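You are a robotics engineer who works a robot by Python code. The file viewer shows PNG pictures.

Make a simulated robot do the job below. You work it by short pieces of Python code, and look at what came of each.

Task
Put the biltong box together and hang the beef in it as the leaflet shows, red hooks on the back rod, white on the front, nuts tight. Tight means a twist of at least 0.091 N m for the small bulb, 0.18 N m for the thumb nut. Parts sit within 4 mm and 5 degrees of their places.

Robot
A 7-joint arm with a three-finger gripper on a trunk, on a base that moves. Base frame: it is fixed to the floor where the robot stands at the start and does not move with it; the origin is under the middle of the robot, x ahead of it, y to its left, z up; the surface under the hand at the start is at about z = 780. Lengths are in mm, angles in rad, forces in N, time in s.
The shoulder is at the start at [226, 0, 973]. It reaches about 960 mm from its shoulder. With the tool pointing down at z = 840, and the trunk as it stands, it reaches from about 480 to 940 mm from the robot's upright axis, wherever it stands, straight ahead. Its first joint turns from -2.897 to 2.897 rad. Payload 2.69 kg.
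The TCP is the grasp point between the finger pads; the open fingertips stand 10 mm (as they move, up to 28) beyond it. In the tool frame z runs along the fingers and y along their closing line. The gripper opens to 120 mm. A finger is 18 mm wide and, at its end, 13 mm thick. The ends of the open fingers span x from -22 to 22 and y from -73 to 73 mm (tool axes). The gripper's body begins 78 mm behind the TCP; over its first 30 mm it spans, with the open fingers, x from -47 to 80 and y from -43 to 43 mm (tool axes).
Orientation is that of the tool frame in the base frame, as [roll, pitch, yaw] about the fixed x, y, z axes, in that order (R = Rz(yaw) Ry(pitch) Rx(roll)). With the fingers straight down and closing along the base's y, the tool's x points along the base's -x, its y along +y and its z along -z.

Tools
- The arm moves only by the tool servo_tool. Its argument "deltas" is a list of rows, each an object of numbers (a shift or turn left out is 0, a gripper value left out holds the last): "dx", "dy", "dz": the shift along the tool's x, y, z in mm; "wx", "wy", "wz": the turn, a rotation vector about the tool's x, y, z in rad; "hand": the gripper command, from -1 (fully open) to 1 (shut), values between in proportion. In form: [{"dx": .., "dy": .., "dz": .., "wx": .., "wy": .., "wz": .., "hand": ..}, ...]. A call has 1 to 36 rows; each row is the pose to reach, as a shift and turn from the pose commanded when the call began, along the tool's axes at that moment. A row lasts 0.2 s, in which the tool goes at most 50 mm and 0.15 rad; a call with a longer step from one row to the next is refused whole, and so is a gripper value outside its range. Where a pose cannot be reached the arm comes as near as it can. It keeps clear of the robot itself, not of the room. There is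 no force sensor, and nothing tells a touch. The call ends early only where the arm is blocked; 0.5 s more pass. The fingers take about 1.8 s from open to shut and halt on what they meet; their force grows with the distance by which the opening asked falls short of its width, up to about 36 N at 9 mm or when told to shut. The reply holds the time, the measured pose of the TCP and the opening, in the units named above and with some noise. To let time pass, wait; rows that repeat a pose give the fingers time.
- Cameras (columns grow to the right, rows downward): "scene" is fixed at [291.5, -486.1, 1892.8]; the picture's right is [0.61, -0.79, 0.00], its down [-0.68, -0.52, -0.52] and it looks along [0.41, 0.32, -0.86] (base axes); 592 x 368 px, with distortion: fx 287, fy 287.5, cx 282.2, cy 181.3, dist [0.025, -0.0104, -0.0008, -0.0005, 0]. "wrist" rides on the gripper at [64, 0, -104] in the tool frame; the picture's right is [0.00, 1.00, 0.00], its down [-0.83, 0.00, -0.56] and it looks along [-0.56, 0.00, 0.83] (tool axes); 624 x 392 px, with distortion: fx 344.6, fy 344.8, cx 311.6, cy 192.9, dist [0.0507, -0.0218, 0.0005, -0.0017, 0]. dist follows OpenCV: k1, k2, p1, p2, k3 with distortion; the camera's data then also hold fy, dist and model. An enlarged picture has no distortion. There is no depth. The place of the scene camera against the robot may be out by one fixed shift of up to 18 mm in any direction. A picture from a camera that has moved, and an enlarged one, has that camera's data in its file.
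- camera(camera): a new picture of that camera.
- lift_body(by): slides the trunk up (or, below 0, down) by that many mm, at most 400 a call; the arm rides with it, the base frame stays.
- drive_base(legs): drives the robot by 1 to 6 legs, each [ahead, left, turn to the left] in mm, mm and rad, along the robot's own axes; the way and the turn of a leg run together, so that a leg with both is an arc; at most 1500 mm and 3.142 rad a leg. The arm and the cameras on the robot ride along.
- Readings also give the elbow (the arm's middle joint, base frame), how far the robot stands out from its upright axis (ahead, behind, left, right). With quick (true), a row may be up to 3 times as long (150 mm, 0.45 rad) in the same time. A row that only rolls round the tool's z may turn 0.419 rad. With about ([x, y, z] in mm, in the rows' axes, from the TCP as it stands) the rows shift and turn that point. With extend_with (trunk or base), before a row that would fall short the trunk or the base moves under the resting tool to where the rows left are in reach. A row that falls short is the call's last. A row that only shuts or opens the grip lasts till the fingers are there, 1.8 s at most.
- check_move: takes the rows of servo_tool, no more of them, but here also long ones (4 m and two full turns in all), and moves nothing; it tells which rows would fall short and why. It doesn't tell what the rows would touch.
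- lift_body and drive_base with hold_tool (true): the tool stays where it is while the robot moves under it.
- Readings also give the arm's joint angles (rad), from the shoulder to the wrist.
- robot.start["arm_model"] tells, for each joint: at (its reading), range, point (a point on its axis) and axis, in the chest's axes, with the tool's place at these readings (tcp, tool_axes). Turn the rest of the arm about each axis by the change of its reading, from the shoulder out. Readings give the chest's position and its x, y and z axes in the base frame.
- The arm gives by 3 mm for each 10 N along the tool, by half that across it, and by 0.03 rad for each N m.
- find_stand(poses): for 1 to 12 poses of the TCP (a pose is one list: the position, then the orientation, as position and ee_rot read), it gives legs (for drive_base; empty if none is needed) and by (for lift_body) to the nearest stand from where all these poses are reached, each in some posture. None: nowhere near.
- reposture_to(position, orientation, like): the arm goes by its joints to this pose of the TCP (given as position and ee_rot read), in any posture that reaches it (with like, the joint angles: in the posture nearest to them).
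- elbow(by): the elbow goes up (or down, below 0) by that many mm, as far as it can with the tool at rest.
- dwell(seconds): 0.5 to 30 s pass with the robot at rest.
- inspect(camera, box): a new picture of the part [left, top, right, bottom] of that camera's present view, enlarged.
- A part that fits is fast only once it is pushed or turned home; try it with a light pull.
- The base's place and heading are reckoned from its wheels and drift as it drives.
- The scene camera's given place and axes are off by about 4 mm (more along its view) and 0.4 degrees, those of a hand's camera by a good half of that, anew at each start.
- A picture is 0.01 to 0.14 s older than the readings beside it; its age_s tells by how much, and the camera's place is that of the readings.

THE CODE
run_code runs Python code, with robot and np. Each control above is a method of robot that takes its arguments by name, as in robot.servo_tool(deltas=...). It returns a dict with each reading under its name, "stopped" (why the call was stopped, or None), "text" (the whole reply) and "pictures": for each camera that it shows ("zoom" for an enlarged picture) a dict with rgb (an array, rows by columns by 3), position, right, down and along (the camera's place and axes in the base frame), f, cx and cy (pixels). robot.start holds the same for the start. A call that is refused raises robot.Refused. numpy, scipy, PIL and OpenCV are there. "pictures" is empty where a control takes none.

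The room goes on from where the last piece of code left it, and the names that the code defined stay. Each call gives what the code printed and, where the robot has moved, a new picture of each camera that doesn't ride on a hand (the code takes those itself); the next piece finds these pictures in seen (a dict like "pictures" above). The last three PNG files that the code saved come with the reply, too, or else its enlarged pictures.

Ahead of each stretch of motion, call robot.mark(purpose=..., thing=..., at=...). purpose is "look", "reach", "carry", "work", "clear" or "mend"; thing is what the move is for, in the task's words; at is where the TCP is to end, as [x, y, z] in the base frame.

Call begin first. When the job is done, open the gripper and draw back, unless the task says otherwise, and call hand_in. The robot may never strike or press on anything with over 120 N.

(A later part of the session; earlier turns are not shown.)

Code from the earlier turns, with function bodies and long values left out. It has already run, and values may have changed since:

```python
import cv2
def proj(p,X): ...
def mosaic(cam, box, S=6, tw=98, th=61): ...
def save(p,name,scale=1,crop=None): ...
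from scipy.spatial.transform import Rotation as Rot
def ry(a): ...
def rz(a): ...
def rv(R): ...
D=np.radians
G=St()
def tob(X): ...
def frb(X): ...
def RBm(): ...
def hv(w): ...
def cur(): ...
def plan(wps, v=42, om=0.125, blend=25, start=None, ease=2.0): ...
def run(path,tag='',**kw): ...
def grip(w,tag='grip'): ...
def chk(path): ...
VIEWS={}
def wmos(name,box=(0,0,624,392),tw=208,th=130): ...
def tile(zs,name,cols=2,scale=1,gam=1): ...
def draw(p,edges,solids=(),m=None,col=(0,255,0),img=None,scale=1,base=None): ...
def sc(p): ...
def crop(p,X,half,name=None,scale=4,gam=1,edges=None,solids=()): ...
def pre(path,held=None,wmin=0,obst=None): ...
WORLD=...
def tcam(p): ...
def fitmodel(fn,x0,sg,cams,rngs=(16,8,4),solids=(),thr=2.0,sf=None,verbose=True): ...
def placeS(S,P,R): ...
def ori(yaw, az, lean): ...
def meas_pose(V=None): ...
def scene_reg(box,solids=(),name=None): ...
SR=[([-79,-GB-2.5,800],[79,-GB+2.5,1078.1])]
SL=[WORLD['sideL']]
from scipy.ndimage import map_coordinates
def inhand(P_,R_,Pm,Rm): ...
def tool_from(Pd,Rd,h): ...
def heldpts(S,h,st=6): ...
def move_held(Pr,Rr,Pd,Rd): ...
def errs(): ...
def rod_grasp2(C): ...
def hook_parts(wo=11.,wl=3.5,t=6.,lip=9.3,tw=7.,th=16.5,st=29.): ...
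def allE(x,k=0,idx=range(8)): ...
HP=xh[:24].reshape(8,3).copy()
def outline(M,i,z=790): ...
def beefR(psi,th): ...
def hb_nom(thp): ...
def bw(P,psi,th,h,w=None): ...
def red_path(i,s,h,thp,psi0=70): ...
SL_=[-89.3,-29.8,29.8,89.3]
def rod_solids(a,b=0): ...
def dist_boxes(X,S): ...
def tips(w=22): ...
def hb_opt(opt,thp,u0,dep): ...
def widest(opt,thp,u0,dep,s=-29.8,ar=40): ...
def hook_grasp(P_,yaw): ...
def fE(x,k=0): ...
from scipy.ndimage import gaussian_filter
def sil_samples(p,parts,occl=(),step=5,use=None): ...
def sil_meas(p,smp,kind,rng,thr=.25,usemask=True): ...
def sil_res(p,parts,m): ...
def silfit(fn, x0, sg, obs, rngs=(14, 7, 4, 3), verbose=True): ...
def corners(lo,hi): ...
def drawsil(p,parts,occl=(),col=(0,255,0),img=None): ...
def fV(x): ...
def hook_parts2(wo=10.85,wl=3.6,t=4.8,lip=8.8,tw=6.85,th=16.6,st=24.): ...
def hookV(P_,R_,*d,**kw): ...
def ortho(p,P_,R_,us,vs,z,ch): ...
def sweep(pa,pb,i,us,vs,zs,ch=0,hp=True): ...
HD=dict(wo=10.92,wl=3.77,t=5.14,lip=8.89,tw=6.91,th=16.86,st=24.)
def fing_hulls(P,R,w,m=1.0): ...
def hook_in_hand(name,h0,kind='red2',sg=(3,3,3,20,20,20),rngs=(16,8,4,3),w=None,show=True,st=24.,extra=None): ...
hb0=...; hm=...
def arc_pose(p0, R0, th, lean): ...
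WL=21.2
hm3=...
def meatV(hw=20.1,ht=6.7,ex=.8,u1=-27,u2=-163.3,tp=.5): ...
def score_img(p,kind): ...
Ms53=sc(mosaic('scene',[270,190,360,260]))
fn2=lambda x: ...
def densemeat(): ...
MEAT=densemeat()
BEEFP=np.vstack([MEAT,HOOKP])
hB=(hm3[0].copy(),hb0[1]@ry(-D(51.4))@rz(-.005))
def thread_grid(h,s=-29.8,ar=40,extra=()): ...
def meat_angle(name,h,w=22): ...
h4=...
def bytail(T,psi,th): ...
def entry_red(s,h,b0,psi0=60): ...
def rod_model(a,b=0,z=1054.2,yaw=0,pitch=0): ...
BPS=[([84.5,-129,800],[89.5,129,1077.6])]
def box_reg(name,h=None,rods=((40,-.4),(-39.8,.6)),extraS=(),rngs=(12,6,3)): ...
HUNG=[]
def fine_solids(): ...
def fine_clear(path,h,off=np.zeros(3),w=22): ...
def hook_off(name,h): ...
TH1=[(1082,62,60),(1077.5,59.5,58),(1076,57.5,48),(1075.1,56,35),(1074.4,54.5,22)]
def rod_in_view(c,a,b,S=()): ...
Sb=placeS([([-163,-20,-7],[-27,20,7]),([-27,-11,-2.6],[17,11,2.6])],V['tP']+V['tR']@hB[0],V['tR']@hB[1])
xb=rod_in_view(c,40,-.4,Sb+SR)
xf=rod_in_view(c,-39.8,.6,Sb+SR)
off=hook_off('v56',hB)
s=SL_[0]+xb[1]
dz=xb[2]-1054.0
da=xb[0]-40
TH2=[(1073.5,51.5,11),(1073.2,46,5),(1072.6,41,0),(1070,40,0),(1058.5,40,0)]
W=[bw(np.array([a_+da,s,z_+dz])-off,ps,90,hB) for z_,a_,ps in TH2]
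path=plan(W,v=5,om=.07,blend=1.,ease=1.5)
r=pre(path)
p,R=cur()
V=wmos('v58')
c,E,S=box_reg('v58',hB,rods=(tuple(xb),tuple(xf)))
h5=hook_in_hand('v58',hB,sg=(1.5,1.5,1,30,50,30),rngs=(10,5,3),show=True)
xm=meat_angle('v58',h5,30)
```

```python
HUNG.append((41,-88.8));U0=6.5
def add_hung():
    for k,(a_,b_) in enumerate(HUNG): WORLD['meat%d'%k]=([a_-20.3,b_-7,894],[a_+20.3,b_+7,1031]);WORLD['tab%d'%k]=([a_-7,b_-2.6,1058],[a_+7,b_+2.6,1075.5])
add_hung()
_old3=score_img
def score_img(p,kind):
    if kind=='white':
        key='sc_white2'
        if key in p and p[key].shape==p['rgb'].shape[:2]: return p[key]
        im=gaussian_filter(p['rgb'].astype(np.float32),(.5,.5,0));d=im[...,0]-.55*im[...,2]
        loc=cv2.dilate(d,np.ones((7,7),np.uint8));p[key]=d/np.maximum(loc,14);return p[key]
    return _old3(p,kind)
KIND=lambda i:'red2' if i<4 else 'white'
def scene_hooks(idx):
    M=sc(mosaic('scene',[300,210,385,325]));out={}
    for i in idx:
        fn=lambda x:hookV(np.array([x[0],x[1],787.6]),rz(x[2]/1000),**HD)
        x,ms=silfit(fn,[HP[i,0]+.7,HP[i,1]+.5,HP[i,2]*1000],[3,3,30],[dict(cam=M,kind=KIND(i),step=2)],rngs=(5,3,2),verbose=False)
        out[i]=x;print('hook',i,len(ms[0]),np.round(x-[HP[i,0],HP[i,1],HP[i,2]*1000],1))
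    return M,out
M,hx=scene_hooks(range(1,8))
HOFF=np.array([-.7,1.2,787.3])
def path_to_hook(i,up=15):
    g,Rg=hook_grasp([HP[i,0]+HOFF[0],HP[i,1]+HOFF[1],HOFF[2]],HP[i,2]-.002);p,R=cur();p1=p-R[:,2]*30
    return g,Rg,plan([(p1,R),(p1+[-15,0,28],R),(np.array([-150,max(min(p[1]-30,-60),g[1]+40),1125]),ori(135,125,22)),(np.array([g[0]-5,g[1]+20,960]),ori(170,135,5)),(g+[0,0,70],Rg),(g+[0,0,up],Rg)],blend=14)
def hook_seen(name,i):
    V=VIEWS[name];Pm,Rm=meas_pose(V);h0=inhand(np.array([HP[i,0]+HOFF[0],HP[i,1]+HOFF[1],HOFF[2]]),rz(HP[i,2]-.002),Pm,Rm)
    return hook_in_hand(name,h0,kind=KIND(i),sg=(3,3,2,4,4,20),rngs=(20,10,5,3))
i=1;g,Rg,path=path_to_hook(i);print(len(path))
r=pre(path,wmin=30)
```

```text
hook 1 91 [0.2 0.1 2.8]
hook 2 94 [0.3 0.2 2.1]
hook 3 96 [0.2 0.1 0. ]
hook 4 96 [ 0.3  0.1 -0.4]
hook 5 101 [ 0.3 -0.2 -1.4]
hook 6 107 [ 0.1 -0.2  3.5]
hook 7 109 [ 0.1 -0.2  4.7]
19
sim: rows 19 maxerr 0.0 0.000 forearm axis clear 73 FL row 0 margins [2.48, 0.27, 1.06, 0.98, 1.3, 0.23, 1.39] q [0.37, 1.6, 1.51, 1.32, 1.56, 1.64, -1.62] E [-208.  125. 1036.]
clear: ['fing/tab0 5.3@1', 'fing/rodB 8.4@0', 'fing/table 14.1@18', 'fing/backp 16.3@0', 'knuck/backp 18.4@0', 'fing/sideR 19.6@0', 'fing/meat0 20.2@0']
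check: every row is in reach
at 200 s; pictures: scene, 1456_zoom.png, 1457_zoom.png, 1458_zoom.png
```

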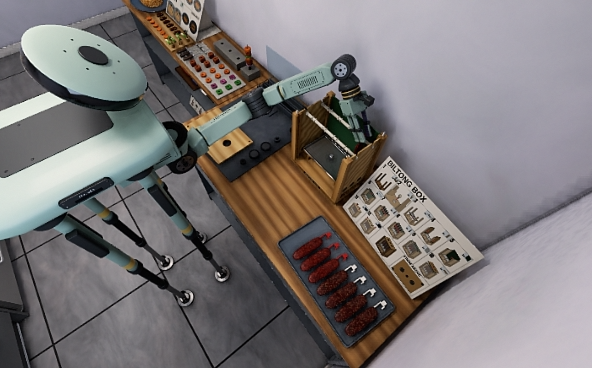

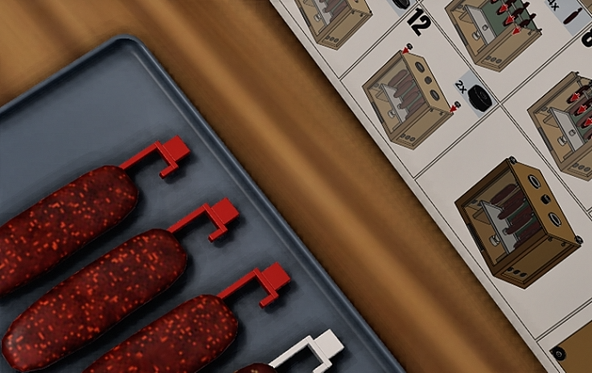

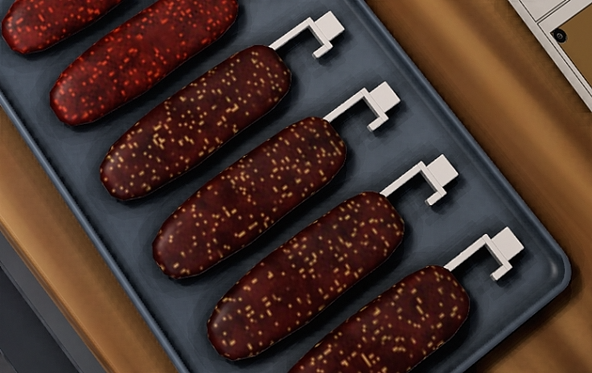

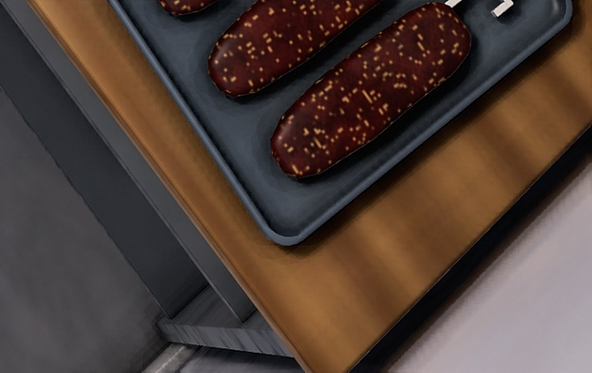

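```python
def path_to_hook(i,up=15):
    g,Rg=hook_grasp([HP[i,0]+HOFF[0],HP[i,1]+HOFF[1],HOFF[2]],HP[i,2]-.002);p,R=cur();p1=p-R[:,2]*36
    return g,Rg,plan([(p1,R),(p1+[-6,4,26],R),(np.array([-150,max(min(p[1]-30,-60),g[1]+40),1130]),ori(135,125,22)),(np.array([g[0]-5,g[1]+20,960]),ori(170,135,5)),(g+[0,0,70],Rg),(g+[0,0,up],Rg)],blend=12,ease=2.5)
def do_reach(i):
    g,Rg,path=path_to_hook(i);r=pre(path,wmin=30)
    assert 'every row' in r['text']
    robot.mark(purpose='reach',thing='beef with %s hook'%('red' if i<4 else 'white'),at=frb(g).tolist())
    assert run(path,'to hook')
    wmos('a%d'%i,box=(208,0,416,260));return hook_seen('a%d'%i,i)
ha=do_reach(1);print(np.degrees(rv(hb0[1].T@ha[1])))
```

```text
sim: rows 20 maxerr 0.0 0.000 forearm axis clear 71 FL row 0 margins [2.49, 0.26, 1.05, 0.97, 1.31, 0.22, 1.39] q [0.37, 1.6, 1.51, 1.32, 1.56, 1.64, -1.62] E [-208.  126. 1037.]
clear: ['fing/tab0 7.1@1', 'fing/rodB 8.4@0', 'fing/table 14.1@19', 'fing/backp 16.3@0', 'knuck/backp 17.9@0', 'fing/sideR 19.1@0', 'fing/meat0 19.5@0']
check: every row is in reach
to hook t=204.2 tcp(box) [-215.4 -236.7  823.6] err [ 0.4 -1.4 -1.4] rerr(mrad) [-0.6  0.  -1.7] w=30.2 q=[0.37, 1.62, 1.54, 1.31, 1.53, 1.61, -1.61] E [-209.  124. 1042.] chestz 1031 stop=None
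sil [208] [0.26] [0.92, 0.59, 0.82, 1.06, -0.55, 0.24] sd [0.14, 0.02, 0.3, 3.69, 3.9, 1.88]
 in hand [-7.05, -0.42, 37.07]
[0.1 0.  0.2]
at 204 s; pictures: scene, w.png
```

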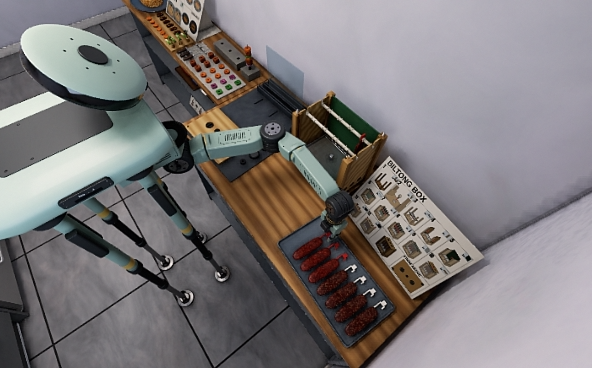

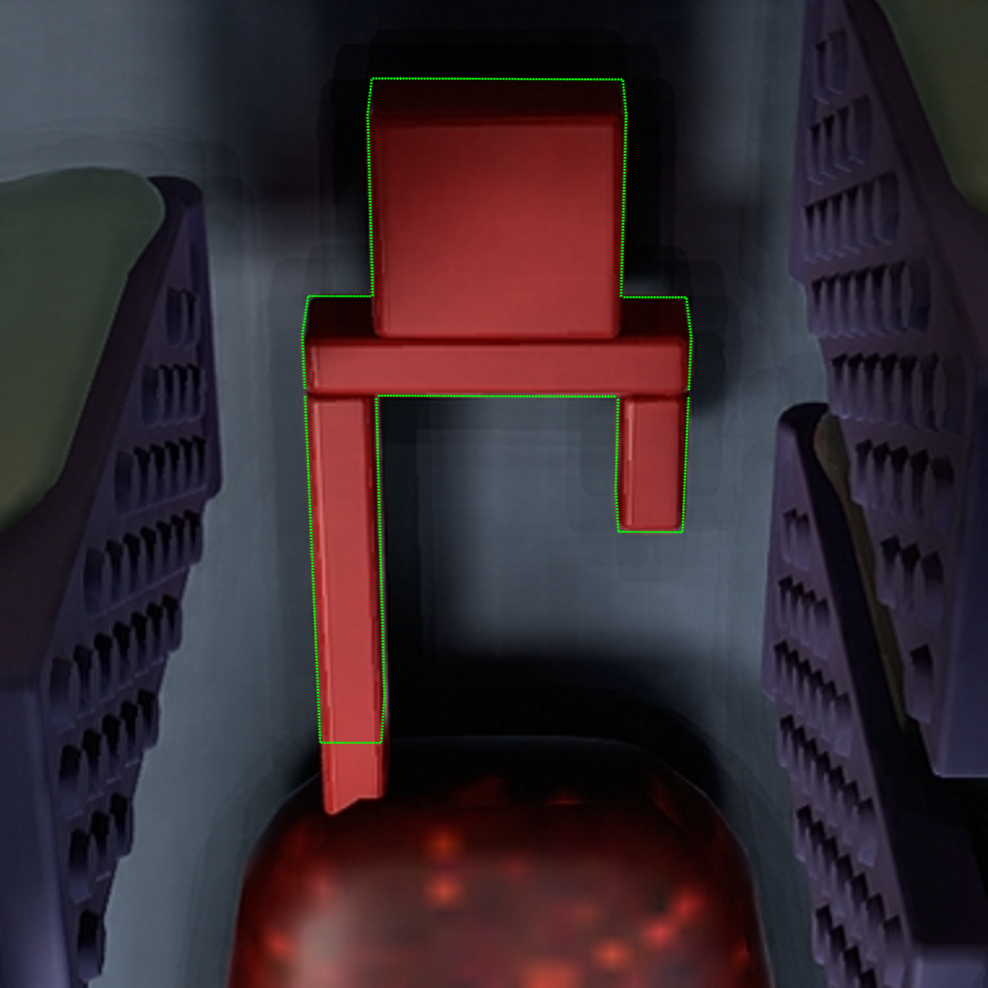

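```python
def do_pick(i,ha,slot_at):
    tgt=np.array([-U0,-.15,22.6]);p,R=cur();yaw=rv(ha[1]@hb0[1].T)[2]
    g=p+R@(ha[0]-tgt);Rg=R@rz(yaw*.8)
    assert run(plan([(g,Rg)],v=9),'down')
    wmos('g%d'%i,box=(208,0,416,260));hg=hook_in_hand('g%d'%i,(tgt,hb0[1]),kind=KIND(i),sg=(2,2,1.5,4,4,20),rngs=(12,6,3),show=False)
    d=hg[0]-tgt
    if not(-1.3<d[0]<1.3 and abs(d[1])<1.5 and -1.6<d[2]<.9):
        print('correct',d);g=g+Rg@(d*.9);assert run(plan([(g,Rg)],v=5),'trim')
        wmos('g%d'%i,box=(208,0,416,260));hg=hook_in_hand('g%d'%i,(tgt,hb0[1]),kind=KIND(i),sg=(2,2,1.5,4,4,20),rngs=(12,6,3),show=False);d=hg[0]-tgt
        assert -1.5<d[0]<1.8 and abs(d[1])<2 and -2<d[2]<1.1,d
    pa=plan([arc_pose(g,Rg,t,t*.25) for t in (4,8,12,16,20,24,28,33,37,41)],v=16,blend=3,ease=2.5);pa=[(a_,b_,hv(WL)) for a_,b_,_ in pa]
    pa+=[pa[-1],(pa[-1][0],pa[-1][1],1.0)]
    assert 'every row' in chk(pa)['text']
    run([(g,Rg,hv(WL))],'pinch');robot.mark(purpose='carry',thing='beef with %s hook'%('red' if i<4 else 'white'),at=frb(slot_at).tolist())
    assert run(pa,'swing');wmos('h%d'%i,box=(208,0,416,260))
    h=hook_in_hand('h%d'%i,(hg[0]+[-2.8,0,.7],hb0[1]@ry(-D(50.6))),kind=KIND(i),sg=(1.5,1,.5,10,40,10),rngs=(14,7,4,3))
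    xm=meat_angle('h%d'%i,h);ph=-np.degrees(rv(hb0[1].T@h[1]))[1];pm=ph-np.degrees(xm[0]/1000)
    print('pivot hook %.1f meat %.1f w %.1f'%(ph,pm,G.w))
    return (h[0],hb0[1]@ry(-D((ph+2*pm)/3))@rz(-.003))
hB=do_pick(1,ha,[40,SL_[1]+7,1083])
```

```text
down t=205.2 tcp(box) [-216.2 -236.7  808.8] err [ 0.2 -1.7 -1.7] rerr(mrad) [ 1.4 -2.1  4.1] w=30.2 q=[0.37, 1.6, 1.56, 1.32, 1.54, 1.59, -1.62] E [-209.  127. 1034.] chestz 1031 stop=None
sil [219] [0.21] [-0.47, -0.04, 0.73, 0.06, -0.31, -4.97] sd [0.13, 0.02, 0.24, 3.63, 3.86, 1.72]
 in hand [-6.97, -0.19, 23.33]
check: every row is in reach
pinch t=205.8 tcp(box) [-216.3 -236.7  808.8] err [ 0.2 -1.7 -1.7] rerr(mrad) [ 1.4 -2.1  4.1] w=22.1 q=[0.37, 1.6, 1.56, 1.32, 1.54, 1.59, -1.62] E [-209.  127. 1034.] chestz 1031 stop=None
swing t=208.9 tcp(box) [-254.7 -232.7  911.4] err [-0.  -0.5 -1.3] rerr(mrad) [ 1.4 -3.   0.8] w=22.1 q=[0.4, 1.7, 1.42, 1.25, 1.32, 1.75, -1.63] E [-215.  120. 1075.] chestz 1031 stop=None
sil [19] [0.74] [-1.14, -0.49, -0.07, 2.09, -29.3, 3.25] sd [0.31, 0.19, 0.49, 8.45, 11.47, 9.01]
 in hand [-10.91, -0.68, 23.96]
sil [29] [0.43] [-2.59, -6.67] sd [0.75, 3.2]
pivot hook 52.3 meat 52.4 w 22.1
at 209 s; pictures: scene, w.png
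```

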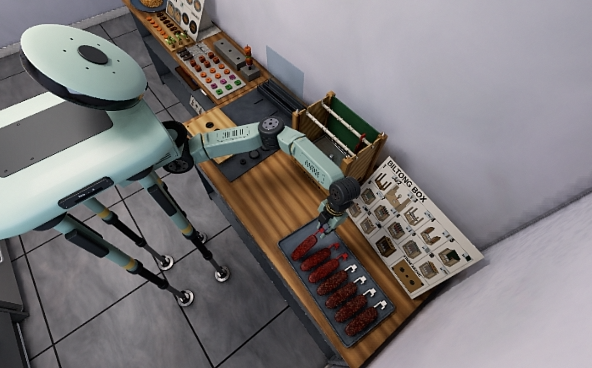

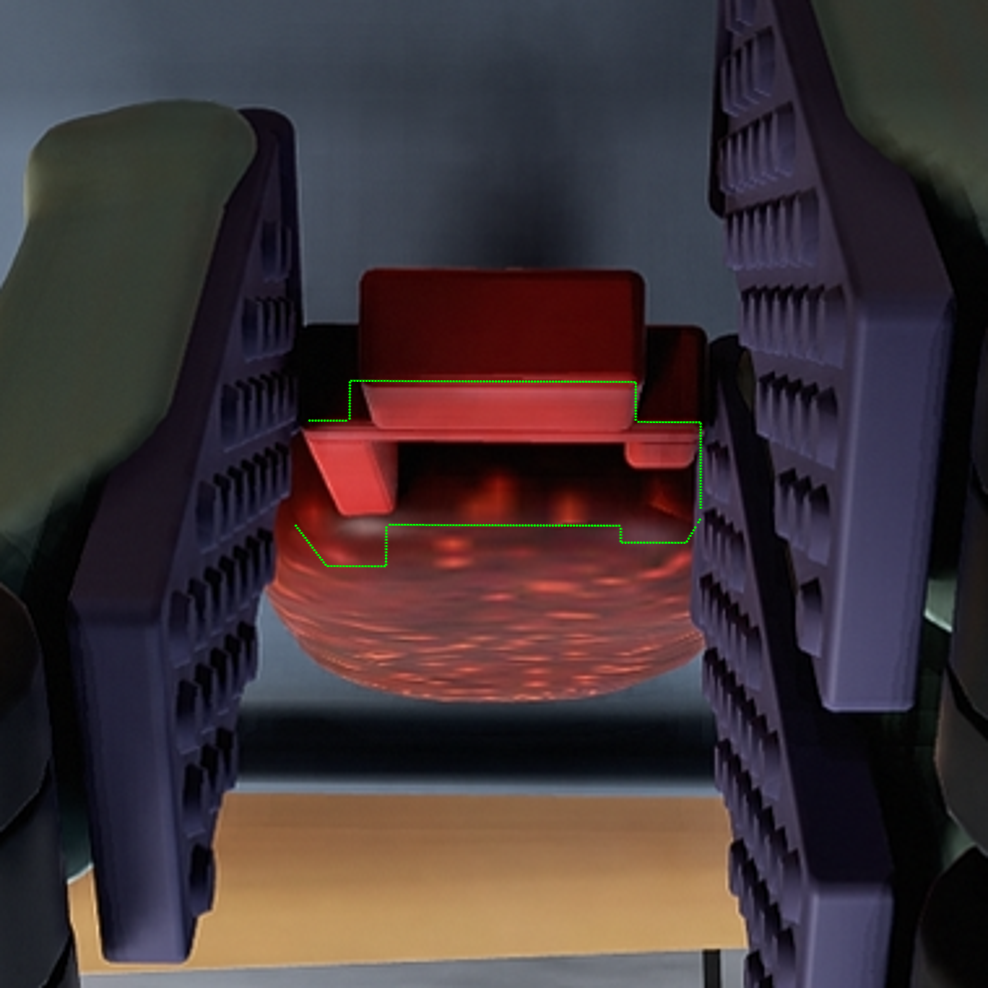

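```python
def hook_multi(name,i,h0,xs=np.arange(-13,-2,1.5),sg=(1.5,.5,1.0,10,40,10),w=None):
    ct=tcam(VIEWS[name]);occ=fing_hulls(np.zeros(3),np.eye(3),G.w if w is None else w);res=[]
    for x_ in xs:
        hh=(np.array([x_,-.15,h0[0][2]]),h0[1]);pz=lambda x:(hh[0]+x[:3],hh[1]@Rot.from_rotvec(x[3:6]/1000).as_matrix());fn=lambda x:hookV(*pz(x),**HD)
        x,ms=silfit(fn,np.zeros(6),sg,[dict(cam=ct,kind=KIND(i),occl=occ,step=4)],rngs=(8,4,3),verbose=False)
        res.append(((np.abs(sil_res(ct,fn(x),ms[0]))<1).sum(),pz(x)))
    n,h=max(res,key=lambda t:t[0]);print([int(r_[0]) for r_ in res])
    return hook_in_hand(name,h,kind=KIND(i),sg=sg,rngs=(4,3),w=w)
def held_beef(name,i,h0):
    h=hook_multi(name,i,h0);xm=meat_angle(name,h);ph=-np.degrees(rv(hb0[1].T@h[1]))[1];pm=ph-np.degrees(xm[0]/1000)
    print('pivot hook %.1f meat %.1f w %.1f'%(ph,pm,G.w),np.round(np.degrees(rv(hb0[1].T@h[1])),1))
    return (h[0],hb0[1]@ry(-D((ph+2*pm)/3))@rz(-.003))
hB=held_beef('h1',1,(np.array([-7,0,23.5]),hb0[1]@ry(-D(50.6))))
Pm,Rm=meas_pose(VIEWS['h1']);print('lowest',((MEAT@hB[1].T+hB[0])@Rm.T+Pm)[:,2].min())
```

```text
[7, 10, 9, 13, 44, 62, 62, 5]
sil [93] [0.39] [-0.18, -0.0, 0.32, 0.03, 1.14, 1.76] sd [0.46, 0.08, 0.83, 6.03, 4.06, 3.5]
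 in hand [-5.77, 0.02, 24.1]
sil [30] [0.37] [-21.02, -18.84] sd [0.68, 2.22]
pivot hook 49.5 meat 50.7 w 22.1 [ -0.2 -49.5   0.6]
lowest 781.2137550806876
at 209 s; pictures: w.png
```

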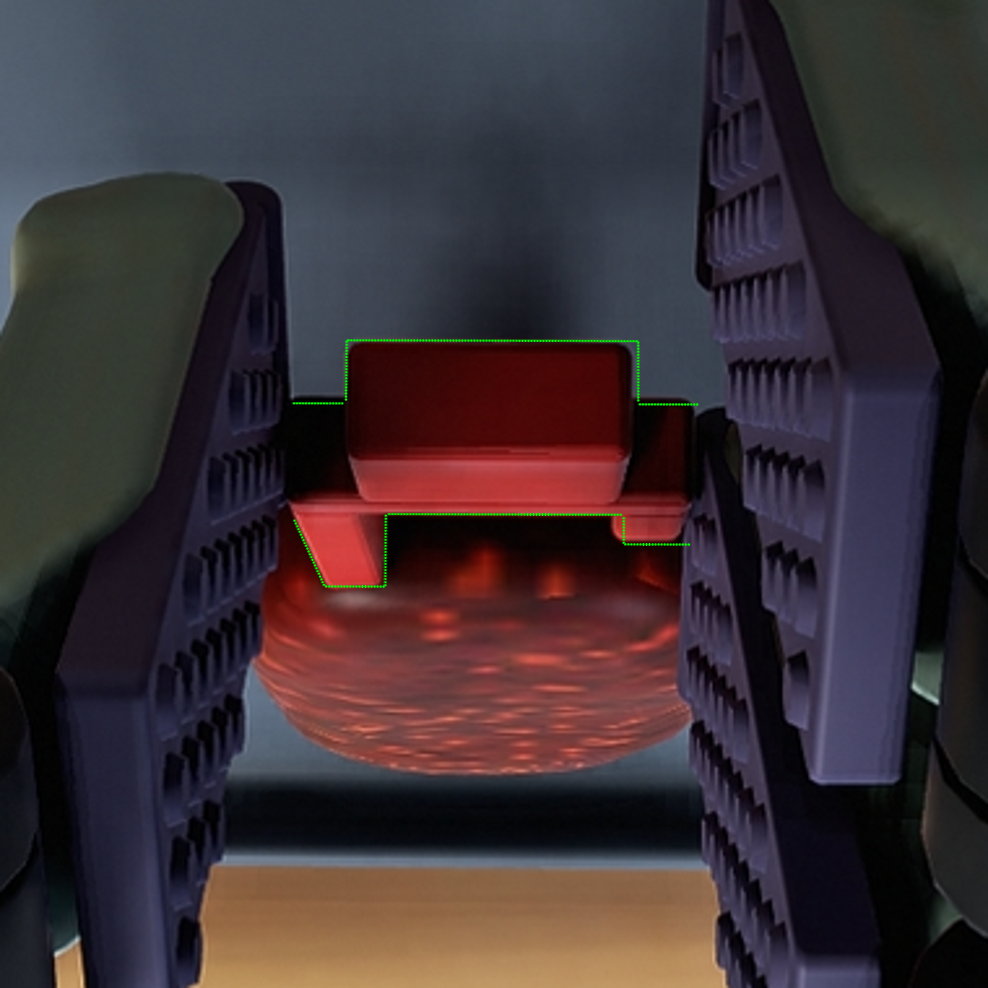

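```python
def tab_width(name,h,ch=1):
    ct=tcam(VIEWS[name]);im=(ct['rgb'].astype(float)/255)**2.2;im=im[...,ch];out=[]
    for n_ in (-1.2,0,1.2):
        A,B=proj(ct,[h[0]+h[1]@[HD['th'],sy*HD['tw'],n_] for sy in(1,-1)]);d=(B-A)/np.linalg.norm(B-A);e=[]
        for Q,sg_ in((A,-1),(B,1)):
            s_=np.arange(-7,7.01,.1);pr=np.mean([map_coordinates(im,[Q[1]+s_*d[1]*sg_+o,Q[0]+s_*d[0]*sg_],order=1) for o in(-2,-1,0,1,2)],0);g=np.abs(np.gradient(gaussian_filter(pr,4)));j=g.argmax();e.append(s_[j])
        out.append(e+[np.linalg.norm(B-A)])
    return np.round(out,2).tolist()
for nm,h_ in (('v53',hm3),('v54',h4),('h1',hB)): print(nm,tab_width(nm,h_))
Ms1=sc(mosaic('scene',[290,200,360,253]));Pm,Rm=meas_pose(VIEWS['h1']);P53,R53=meas_pose(VIEWS['v53'])
zs=[]
for M_,P_,R_,h_ in((Ms53,P53,R53,hm3),(Ms1,Pm,Rm,hB)):
    q=crop(M_,P_+R_@h_[0],45,scale=9);im=drawsil(q,hookV(P_+R_@h_[0],R_@h_[1],**HD),fing_hulls(P_,R_,22,0)[2:]);im=drawsil(q,fing_hulls(P_,R_,22,0)[::2],col=(255,255,0),img=im);zs.append(im)
tile(zs,'s.png')
```

```text
v53 [[0.5, -0.3, 110.9], [-1.5, -1.4, 110.99], [1.2, -1.4, 111.09]]
v54 [[0.5, -0.0, 110.63], [-0.9, 0.3, 110.72], [-0.0, 0.3, 110.82]]
h1 [[1.9, -4.2, 112.3], [1.9, -4.3, 112.4], [0.7, -5.4, 112.51]]
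at 209 s; pictures: s.png
```

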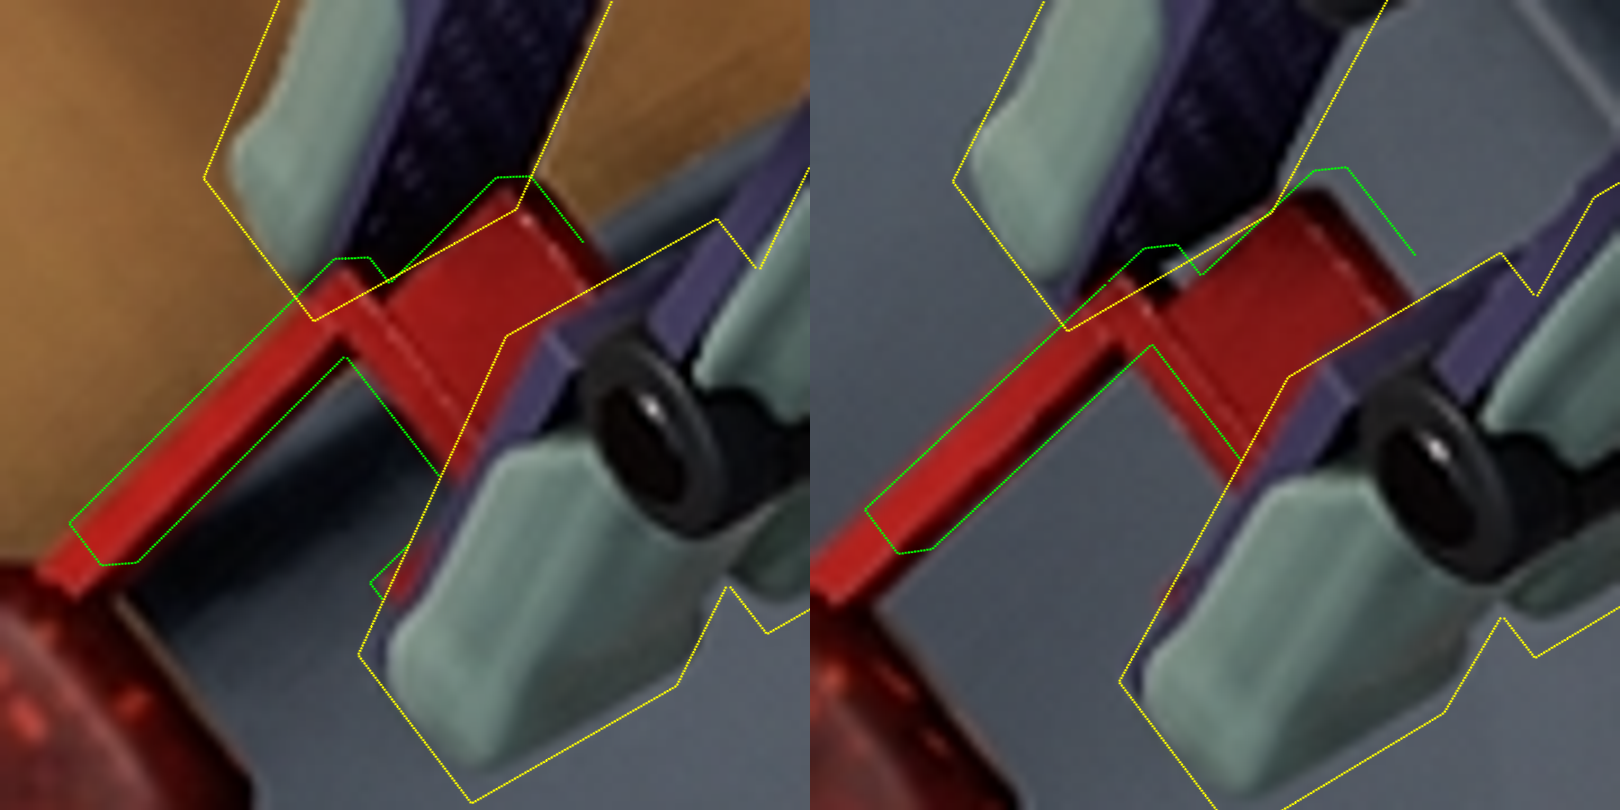

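```python
_old4=score_img
def score_img(p,kind):
    if kind=='darkg':
        key='sc_darkg'
        if key in p and p[key].shape==p['rgb'].shape[:2]: return p[key]
        g=gaussian_filter(p['rgb'][...,1].astype(np.float32),.5);loc=cv2.dilate(g,np.ones((9,9),np.uint8));p[key]=-g/np.maximum(loc,25);return p[key]
    return _old4(p,kind)
def refine_hook(name,i,h,floor=None,w=None,sg=(2,.7,2.5,10,30,10)):
    V=VIEWS[name];ct=tcam(V);occ=fing_hulls(np.zeros(3),np.eye(3),G.w if w is None else w)
    pz=lambda x:(h[0]+x[:3],h[1]@Rot.from_rotvec(x[3:6]/1000).as_matrix());fn=lambda x:hookV(*pz(x),**HD)
    obs=[dict(cam=ct,kind='darkg',occl=occ,step=2,use=(1,3),thr=.3),dict(cam=ct,kind='red2',occl=occ,step=4,use=(0,2),w=.6)] if i<4 else [dict(cam=ct,kind='white',occl=occ,step=2)]
    x,ms=silfit(fn,np.zeros(6),sg,obs,rngs=(6,4,3));hh=pz(x);print(' refined',np.round(hh[0],2).tolist(),np.round(np.degrees(rv(hb0[1].T@hh[1])),1))
    return hh,drawsil(crop(ct,hh[0]+hh[1]@[-8,0,0],(130,110),scale=3),fn(x),occ)
zs=[]
for nm,h_ in (('v53',hm3),('v54',h4),('h1',hB),('v50',hm)): hh,im=refine_hook(nm,0,h_,w=30 if nm=='v50' else 22);zs.append(im)
tile(zs,'w.png')
```

```text
sil [88, 6] [0.38, 2.02] [0.09, -0.07, 0.72, -2.29, -37.07, -0.57] sd [0.48, 0.11, 0.85, 4.28, 4.64, 6.3]
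 refined [-10.17, -0.2, 24.11] [ -0.4 -52.7   0.2]
sil [87, 10] [0.09, 1.12] [0.07, -0.09, 0.75, -0.77, -29.57, -1.31] sd [0.48, 0.12, 0.85, 4.18, 4.46, 6.98]
 refined [-10.22, -0.31, 24.16] [ -0.1 -52.4  -0.1]
sil [126, 18] [0.27, 1.82] [-1.0, -0.3, 2.57, 0.98, -8.66, 4.88] sd [0.4, 0.09, 0.72, 4.61, 4.19, 5.11]
 refined [-6.77, -0.28, 26.67] [  0.  -50.8   0.1]
sil [145, 98] [0.41, 0.86] [-1.18, -0.1, 2.26, 3.3, -7.93, -3.98] sd [0.18, 0.03, 0.35, 6.92, 13.85, 2.33]
 refined [-8.66, -0.2, 24.89] [ 0.8 -0.2 -0. ]
at 209 s; pictures: w.png
```

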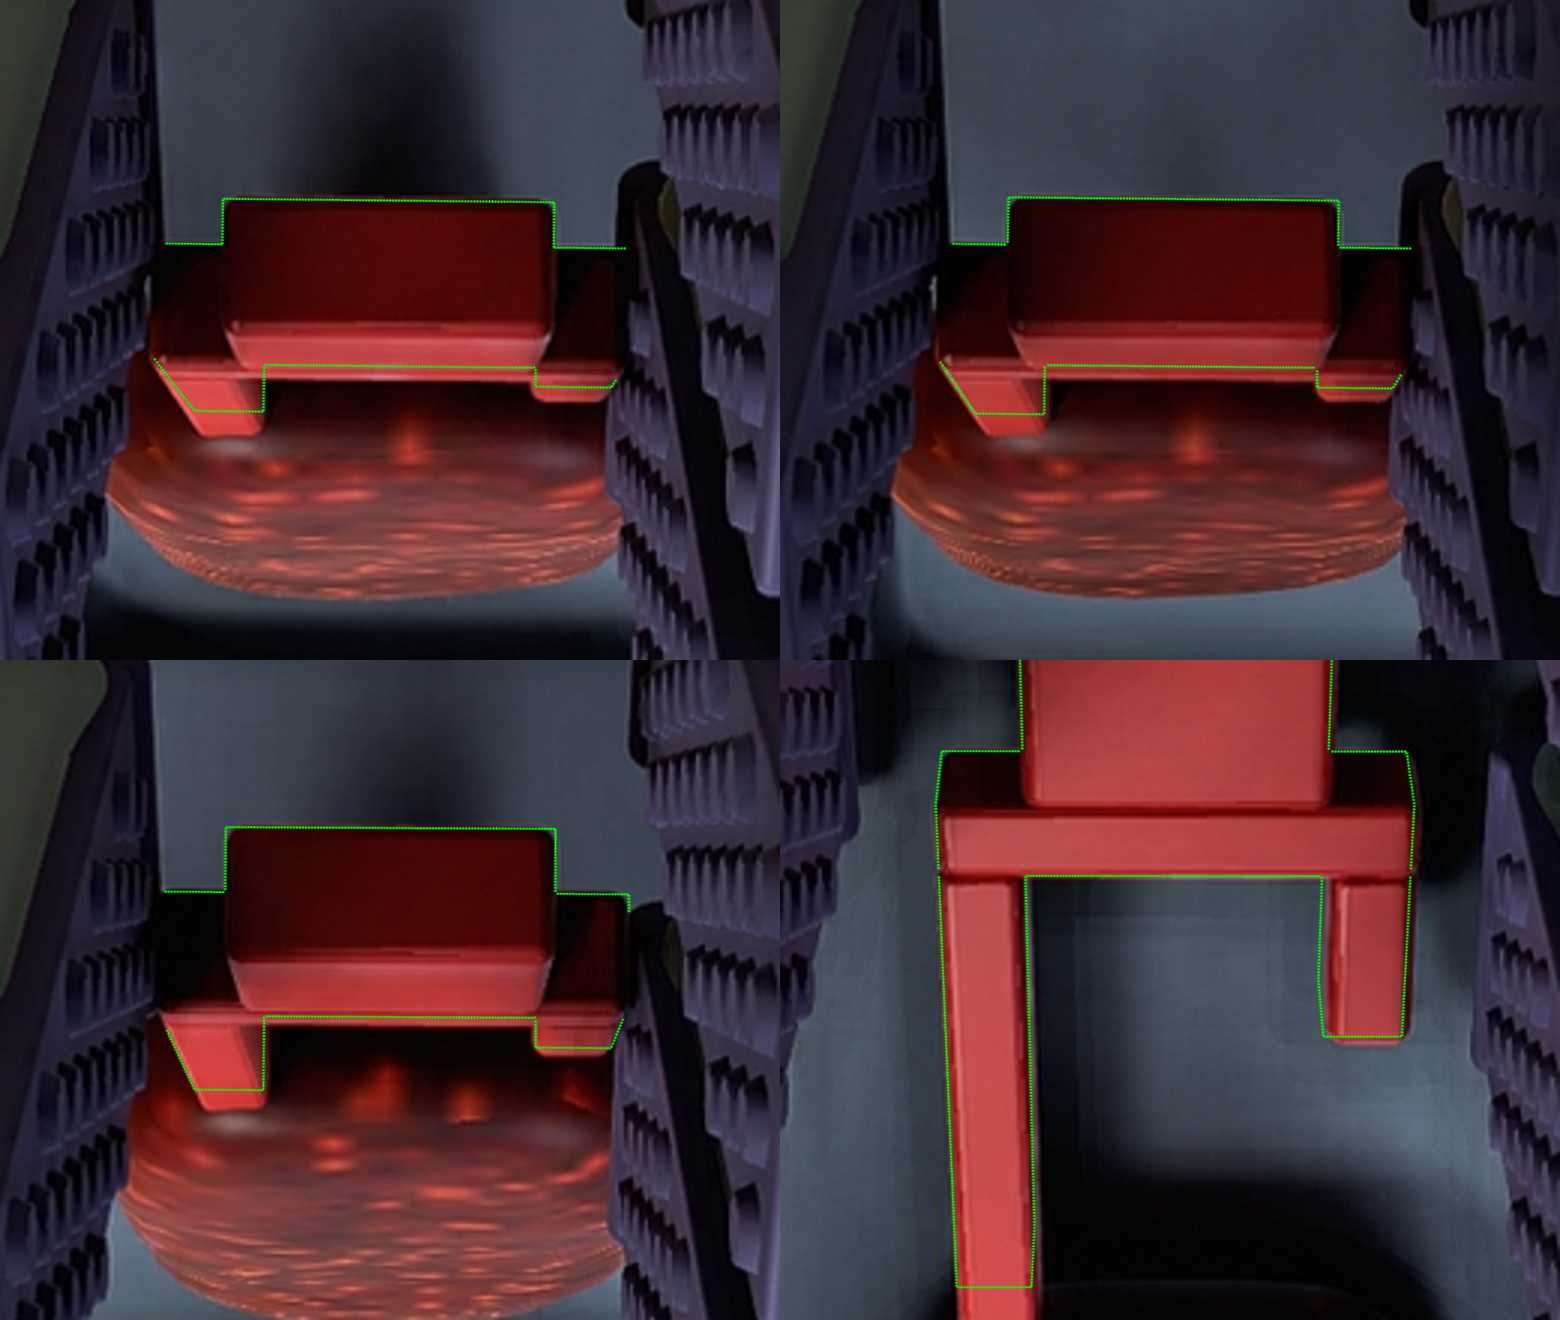

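```python
def with_meat(name,h):
    xm=meat_angle(name,h);pm=-np.degrees(rv(hb0[1].T@h[1]))[1]-np.degrees(xm[0]/1000)-.4
    hh=(h[0],hb0[1]@ry(-D(pm))@rz(-.003));Pm,Rm=meas_pose(VIEWS[name]);print('pivot %.1f lowest %.1f'%(pm,((MEAT@hh[1].T+hh[0])@Rm.T+Pm)[:,2].min()));return hh
hB=with_meat('h1',(np.array([-6.9,-.3,25.9]),hB[1]))
def slip(n0,n1,h):
    a_,b_=[crop(tcam(VIEWS[n]),h[0]+h[1]@[0,0,2],(70,75),scale=1) for n in(n0,n1)]
    A,B=[np.clip(q['rgb'][...,0].astype(np.float32)-q['rgb'][...,1],0,255) for q in(a_,b_)]
    sh,resp=cv2.phaseCorrelate(A,B);print('hook picture shift px',np.round(sh,2),round(resp,2));return np.hypot(*sh)
def lift_path(h,i):
    p,R=cur();Pb=p+R@h[0];ps=90+np.degrees(HP[i,2]);return [bw(Pb+[0,0,12],ps,43,h),bw(Pb+[-3,0,38],ps,52,h)]
assert run(plan(lift_path(hB,1),v=14,om=.06,blend=5),'lift');wmos('l1',box=(208,0,416,260))
d=slip('h1','l1',hB);xm=meat_angle('l1',hB)
def do_entry(i,s,h,start=()):
    Wa,Wb=entry_red(s,h,HP[i,1]);Wa=list(start)+Wa
    path=plan(Wa,v=40,blend=15,ease=2.5)+plan(Wb,start=Wa[-1],v=22,blend=12,ease=2)
    r=pre(path,held=BEEFP[::2]@h[1].T+h[0],wmin=22);assert 'every row' in r['text']
    assert run(path,'carry');V=wmos('e%d'%i);c,E,S=box_reg('e%d'%i,h,rods=(tuple(xb),tuple(xf)),extraS=hungS());save(draw(c,E,S),'w.png',.7)
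    print('hook',V['tP']+V['tR']@h[0],'off',hook_off('e%d'%i,h))
def hungS(): return [(WORLD[k][0],WORLD[k][1]) for k in WORLD if k.startswith(('meat','tab')) and k!='table']
if d<1.5 and abs(xm[0])<25:
    do_entry(1,SL_[1],hB);slip('h1','e1',hB)
    Ms=scene_reg([285,70,400,200],SR+SL);save(Ms,'s.png',1.2,crop=(0,0,750,750))
```

```text
sil [30] [0.26] [-6.11, -5.06] sd [0.65, 2.17]
pivot 50.3 lowest 779.7
lift t=210.4 tcp(box) [-263.  -232.   951.7] err [-0.  -0.2 -0.8] rerr(mrad) [-1.3 -0.4  3.3] w=22.1 q=[0.4, 1.79, 1.41, 1.37, 1.41, 1.77, -1.73] E [-221.  120. 1108.] chestz 1031 stop=None
hook picture shift px [-0.  -0.1] 0.99
sil [30] [0.44] [-7.71, -4.3] sd [0.72, 2.24]
sim: rows 27 maxerr 0.0 0.000 forearm axis clear 121 FL row 26 margins [2.47, 0.05, 1.16, 0.62, 1.03, 0.18, 1.27] q [-0.26, 1.8, 1.1, 1.48, 1.83, 1.53, -0.69] E [-187.  350. 1123.]
clear: ['held/rodB 5.9@21', 'held/backp 7.0@22', 'fing/backp 12.9@26', 'held/table 14.2@0', 'fing/rodB 18.3@26', 'held/rodF 18.5@13', 'held/meat0 34.6@26']
check: every row is in reach
carry t=216.1 tcp(box) [  54.3  -23.4 1112.4] err [ 0.2  1.  -1.9] rerr(mrad) [-1.9  0.8  3.7] w=22.1 q=[-0.26, 1.8, 1.09, 1.47, 1.84, 1.53, -0.69] E [-189.  350. 1120.] chestz 1030 stop=None
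reg n=742 med=0.60 in=0.67 x=[ 1.   0.5 -0.1 -1.6  4.7  3.5] sd=[0.1 0.2 0.1 0.9 0.4 0.2]
 true tool [  54.6  -24.1 1114.2] true-cmd [ 0.5  0.3 -0.1] [-1.6  4.7  3.5] true-meas [ 0.3 -0.7  1.8] [ 0.3  3.9 -0.2]
hook [  64.4  -29.5 1089.9] off [ 0.4  0.3 -0.1]
hook picture shift px [-0.4  0.1] 0.68
reg n=533 med=0.31 in=0.82 x=[ 0.3 -0.1 -0.1  0.   0.   0.2] sd=[0.5 0.5 0.5 0.5 0.5 0.5]
 scene shift px [-0.2  0.1]
at 216 s; pictures: scene, w.png, s.png
```

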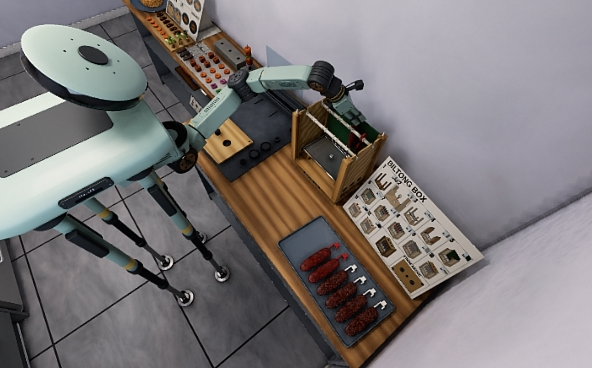

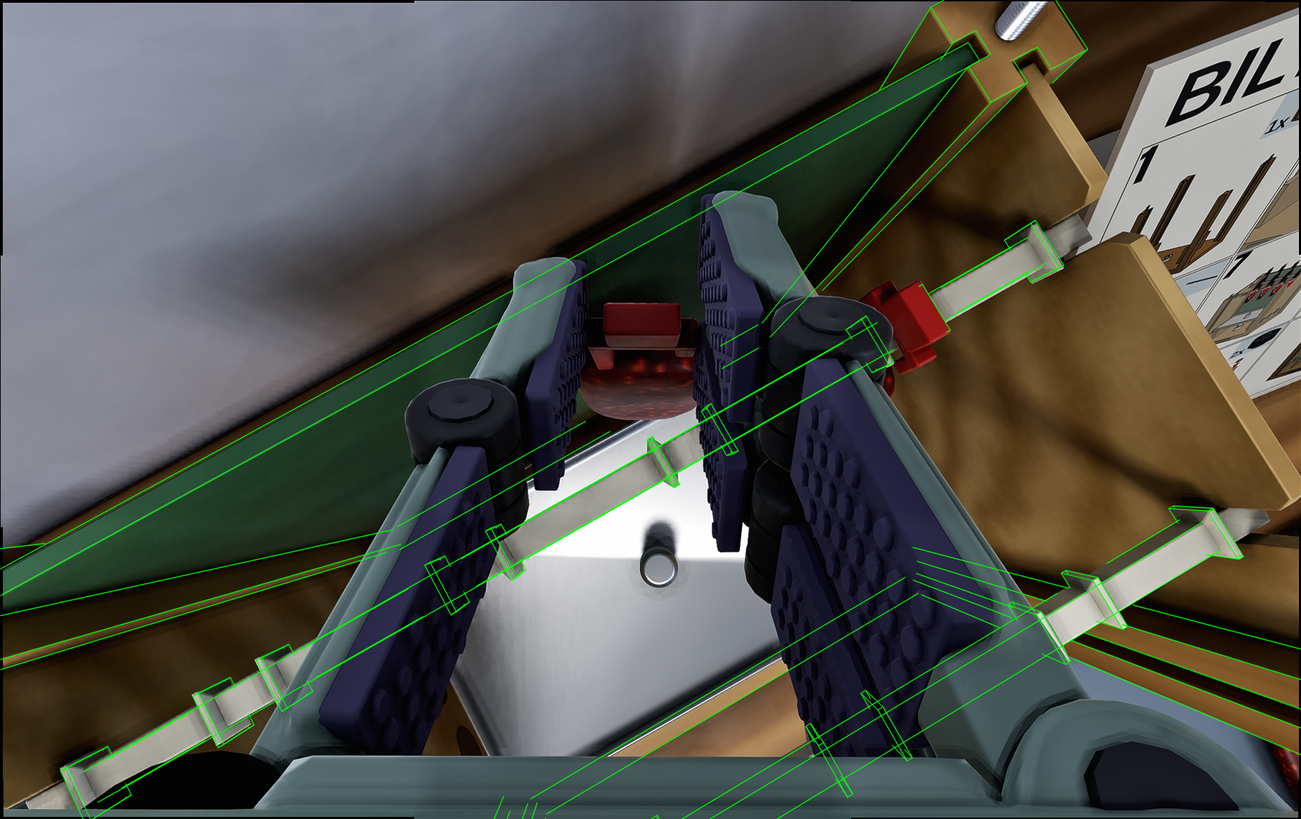

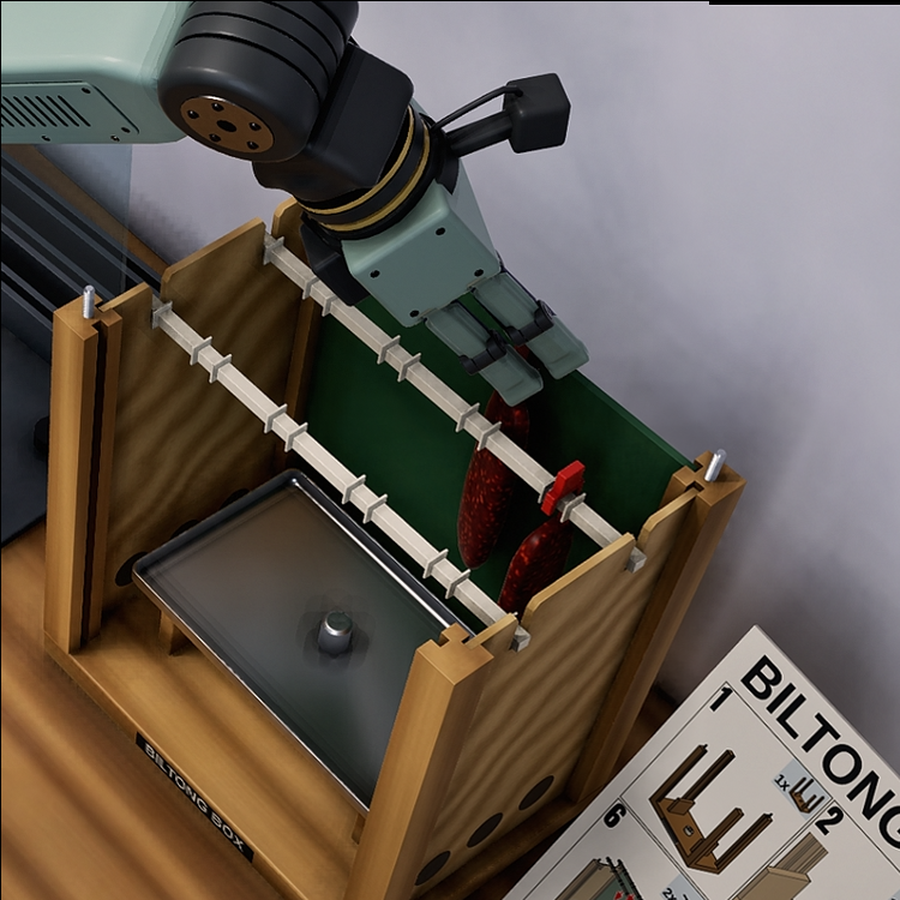

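```python
def scene_meat(Ms,name,h):
    V=VIEWS[name];Pb,Rb=V['tP']+V['tR']@h[0],V['tR']@h[1]
    occ=fing_hulls(V['tP'],V['tR'],22)+[corners([a_-8,-143,1046],[a_+8,143,1062]) for a_ in(40.3,-39.8)]+[corners([-100,-141,800],[100,-133,1081])]
    occ+=[meatV()@beefR(0,90).T+[a_,b_,1058.5] for a_,b_ in HUNG if b_<Pb[1]-20]
    fn=lambda x:[meatV()@(Rb@ry(x[1]/1000)).T+Pb+[x[2],x[3],x[0]]]
    x,ms=silfit(fn,[0,0,0,0],[3,8,.4,.4],[dict(cam=Ms,kind='meat',occl=occ,step=2,thr=.2)],rngs=(6,3,2))
    return x,drawsil(crop(Ms,Pb+[0,0,-90],(60,110),scale=4),fn(x),occ)
x,im=scene_meat(Ms,'e1',hB);save(im,'s.png')
def thread_path(name,h,s,a_rod,z_rod,off=None):
    off=hook_off(name,h) if off is None else off
    W=[bw(np.array([a_+(a_rod-40)*(1 if ps<20 else .5),s,z_+z_rod-1054])-off,ps,90,h) for z_,a_,ps in TH1+TH2]
    return plan(W,v=6,om=.075,blend=1.2,ease=1.5),off
path,off=thread_path('e1',hB,SL_[1]+xb[1],40.2,1054.4);print(len(path));fine_clear(path,hB,off);r=pre(path,wmin=22)
```

```text
sil [44] [0.33] [5.35, -3.7, 0.05, 0.11] sd [1.72, 3.26, 0.38, 0.34]
20
fine (fingers,beef) [(11.6, 6.5), (9.0, 5.8), (6.2, 4.2), (5.5, 3.7), (4.9, 2.6), (4.5, 2.0), (4.2, 2.1), (4.7, 1.9), (4.5, 2.3), (4.6, 2.4), (4.0, 2.7), (3.2, 2.9), (2.6, 2.7), (2.2, 2.8), (2.0, 2.9), (2.1, 2.9), (4.3, 3.7), (4.6, 3.0), (4.6, 2.9), (4.6, 1.0)]
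sim: rows 20 maxerr 0.0 0.000 forearm axis clear 105 FL row 19 margins [2.56, 0.37, 1.46, 1.06, 1.02, 0.38, 2.3] q [-0.22, 1.62, 0.92, 1.16, 1.39, 1.61, 0.54] E [-176.  341. 1063.]
clear: ['fing/rodB 1.9@15', 'fing/backp 5.1@9', 'knuck/backp 18.6@19', 'knuck/rodB 22.4@19', 'fing/tab0 28.4@8', 'body/backp 44.5@19', 'knuck/rodF 47.2@19']
check: every row is in reach
at 216 s; pictures: scene, s.png
```

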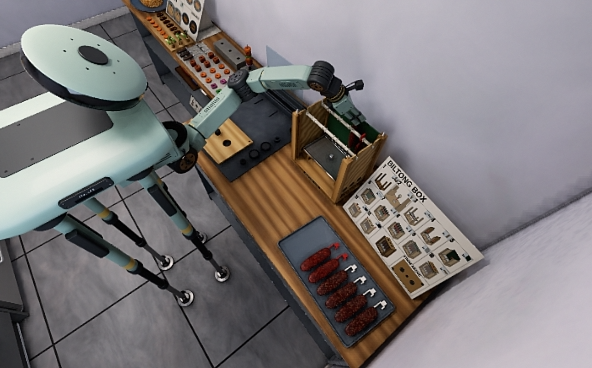

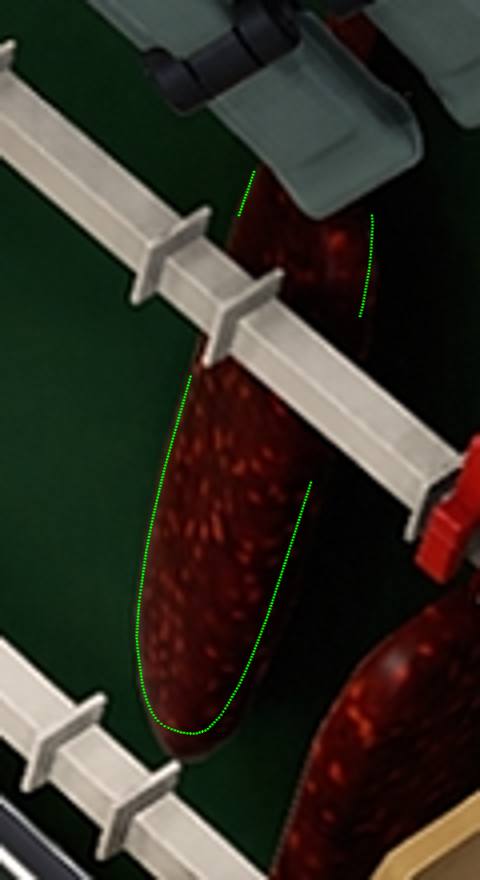

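```python
V=VIEWS['e1'];Pb,Rb=V['tP']+V['tR']@hB[0],V['tR']@hB[1]
zs=[]
for X in (Pb+[0,0,-155],Pb+[0,0,-25]):
    q=crop(Ms,X,30,scale=10,gam=.6);im=drawsil(q,[meatV()@Rb.T+Pb]+hookV(Pb,Rb,**HD));im=drawsil(q,fing_hulls(V['tP'],V['tR'],22,0)[::2],col=(255,255,0),img=im);zs.append(im)
tile(zs,'s.png')
```

```text
at 216 s; pictures: s.png
```

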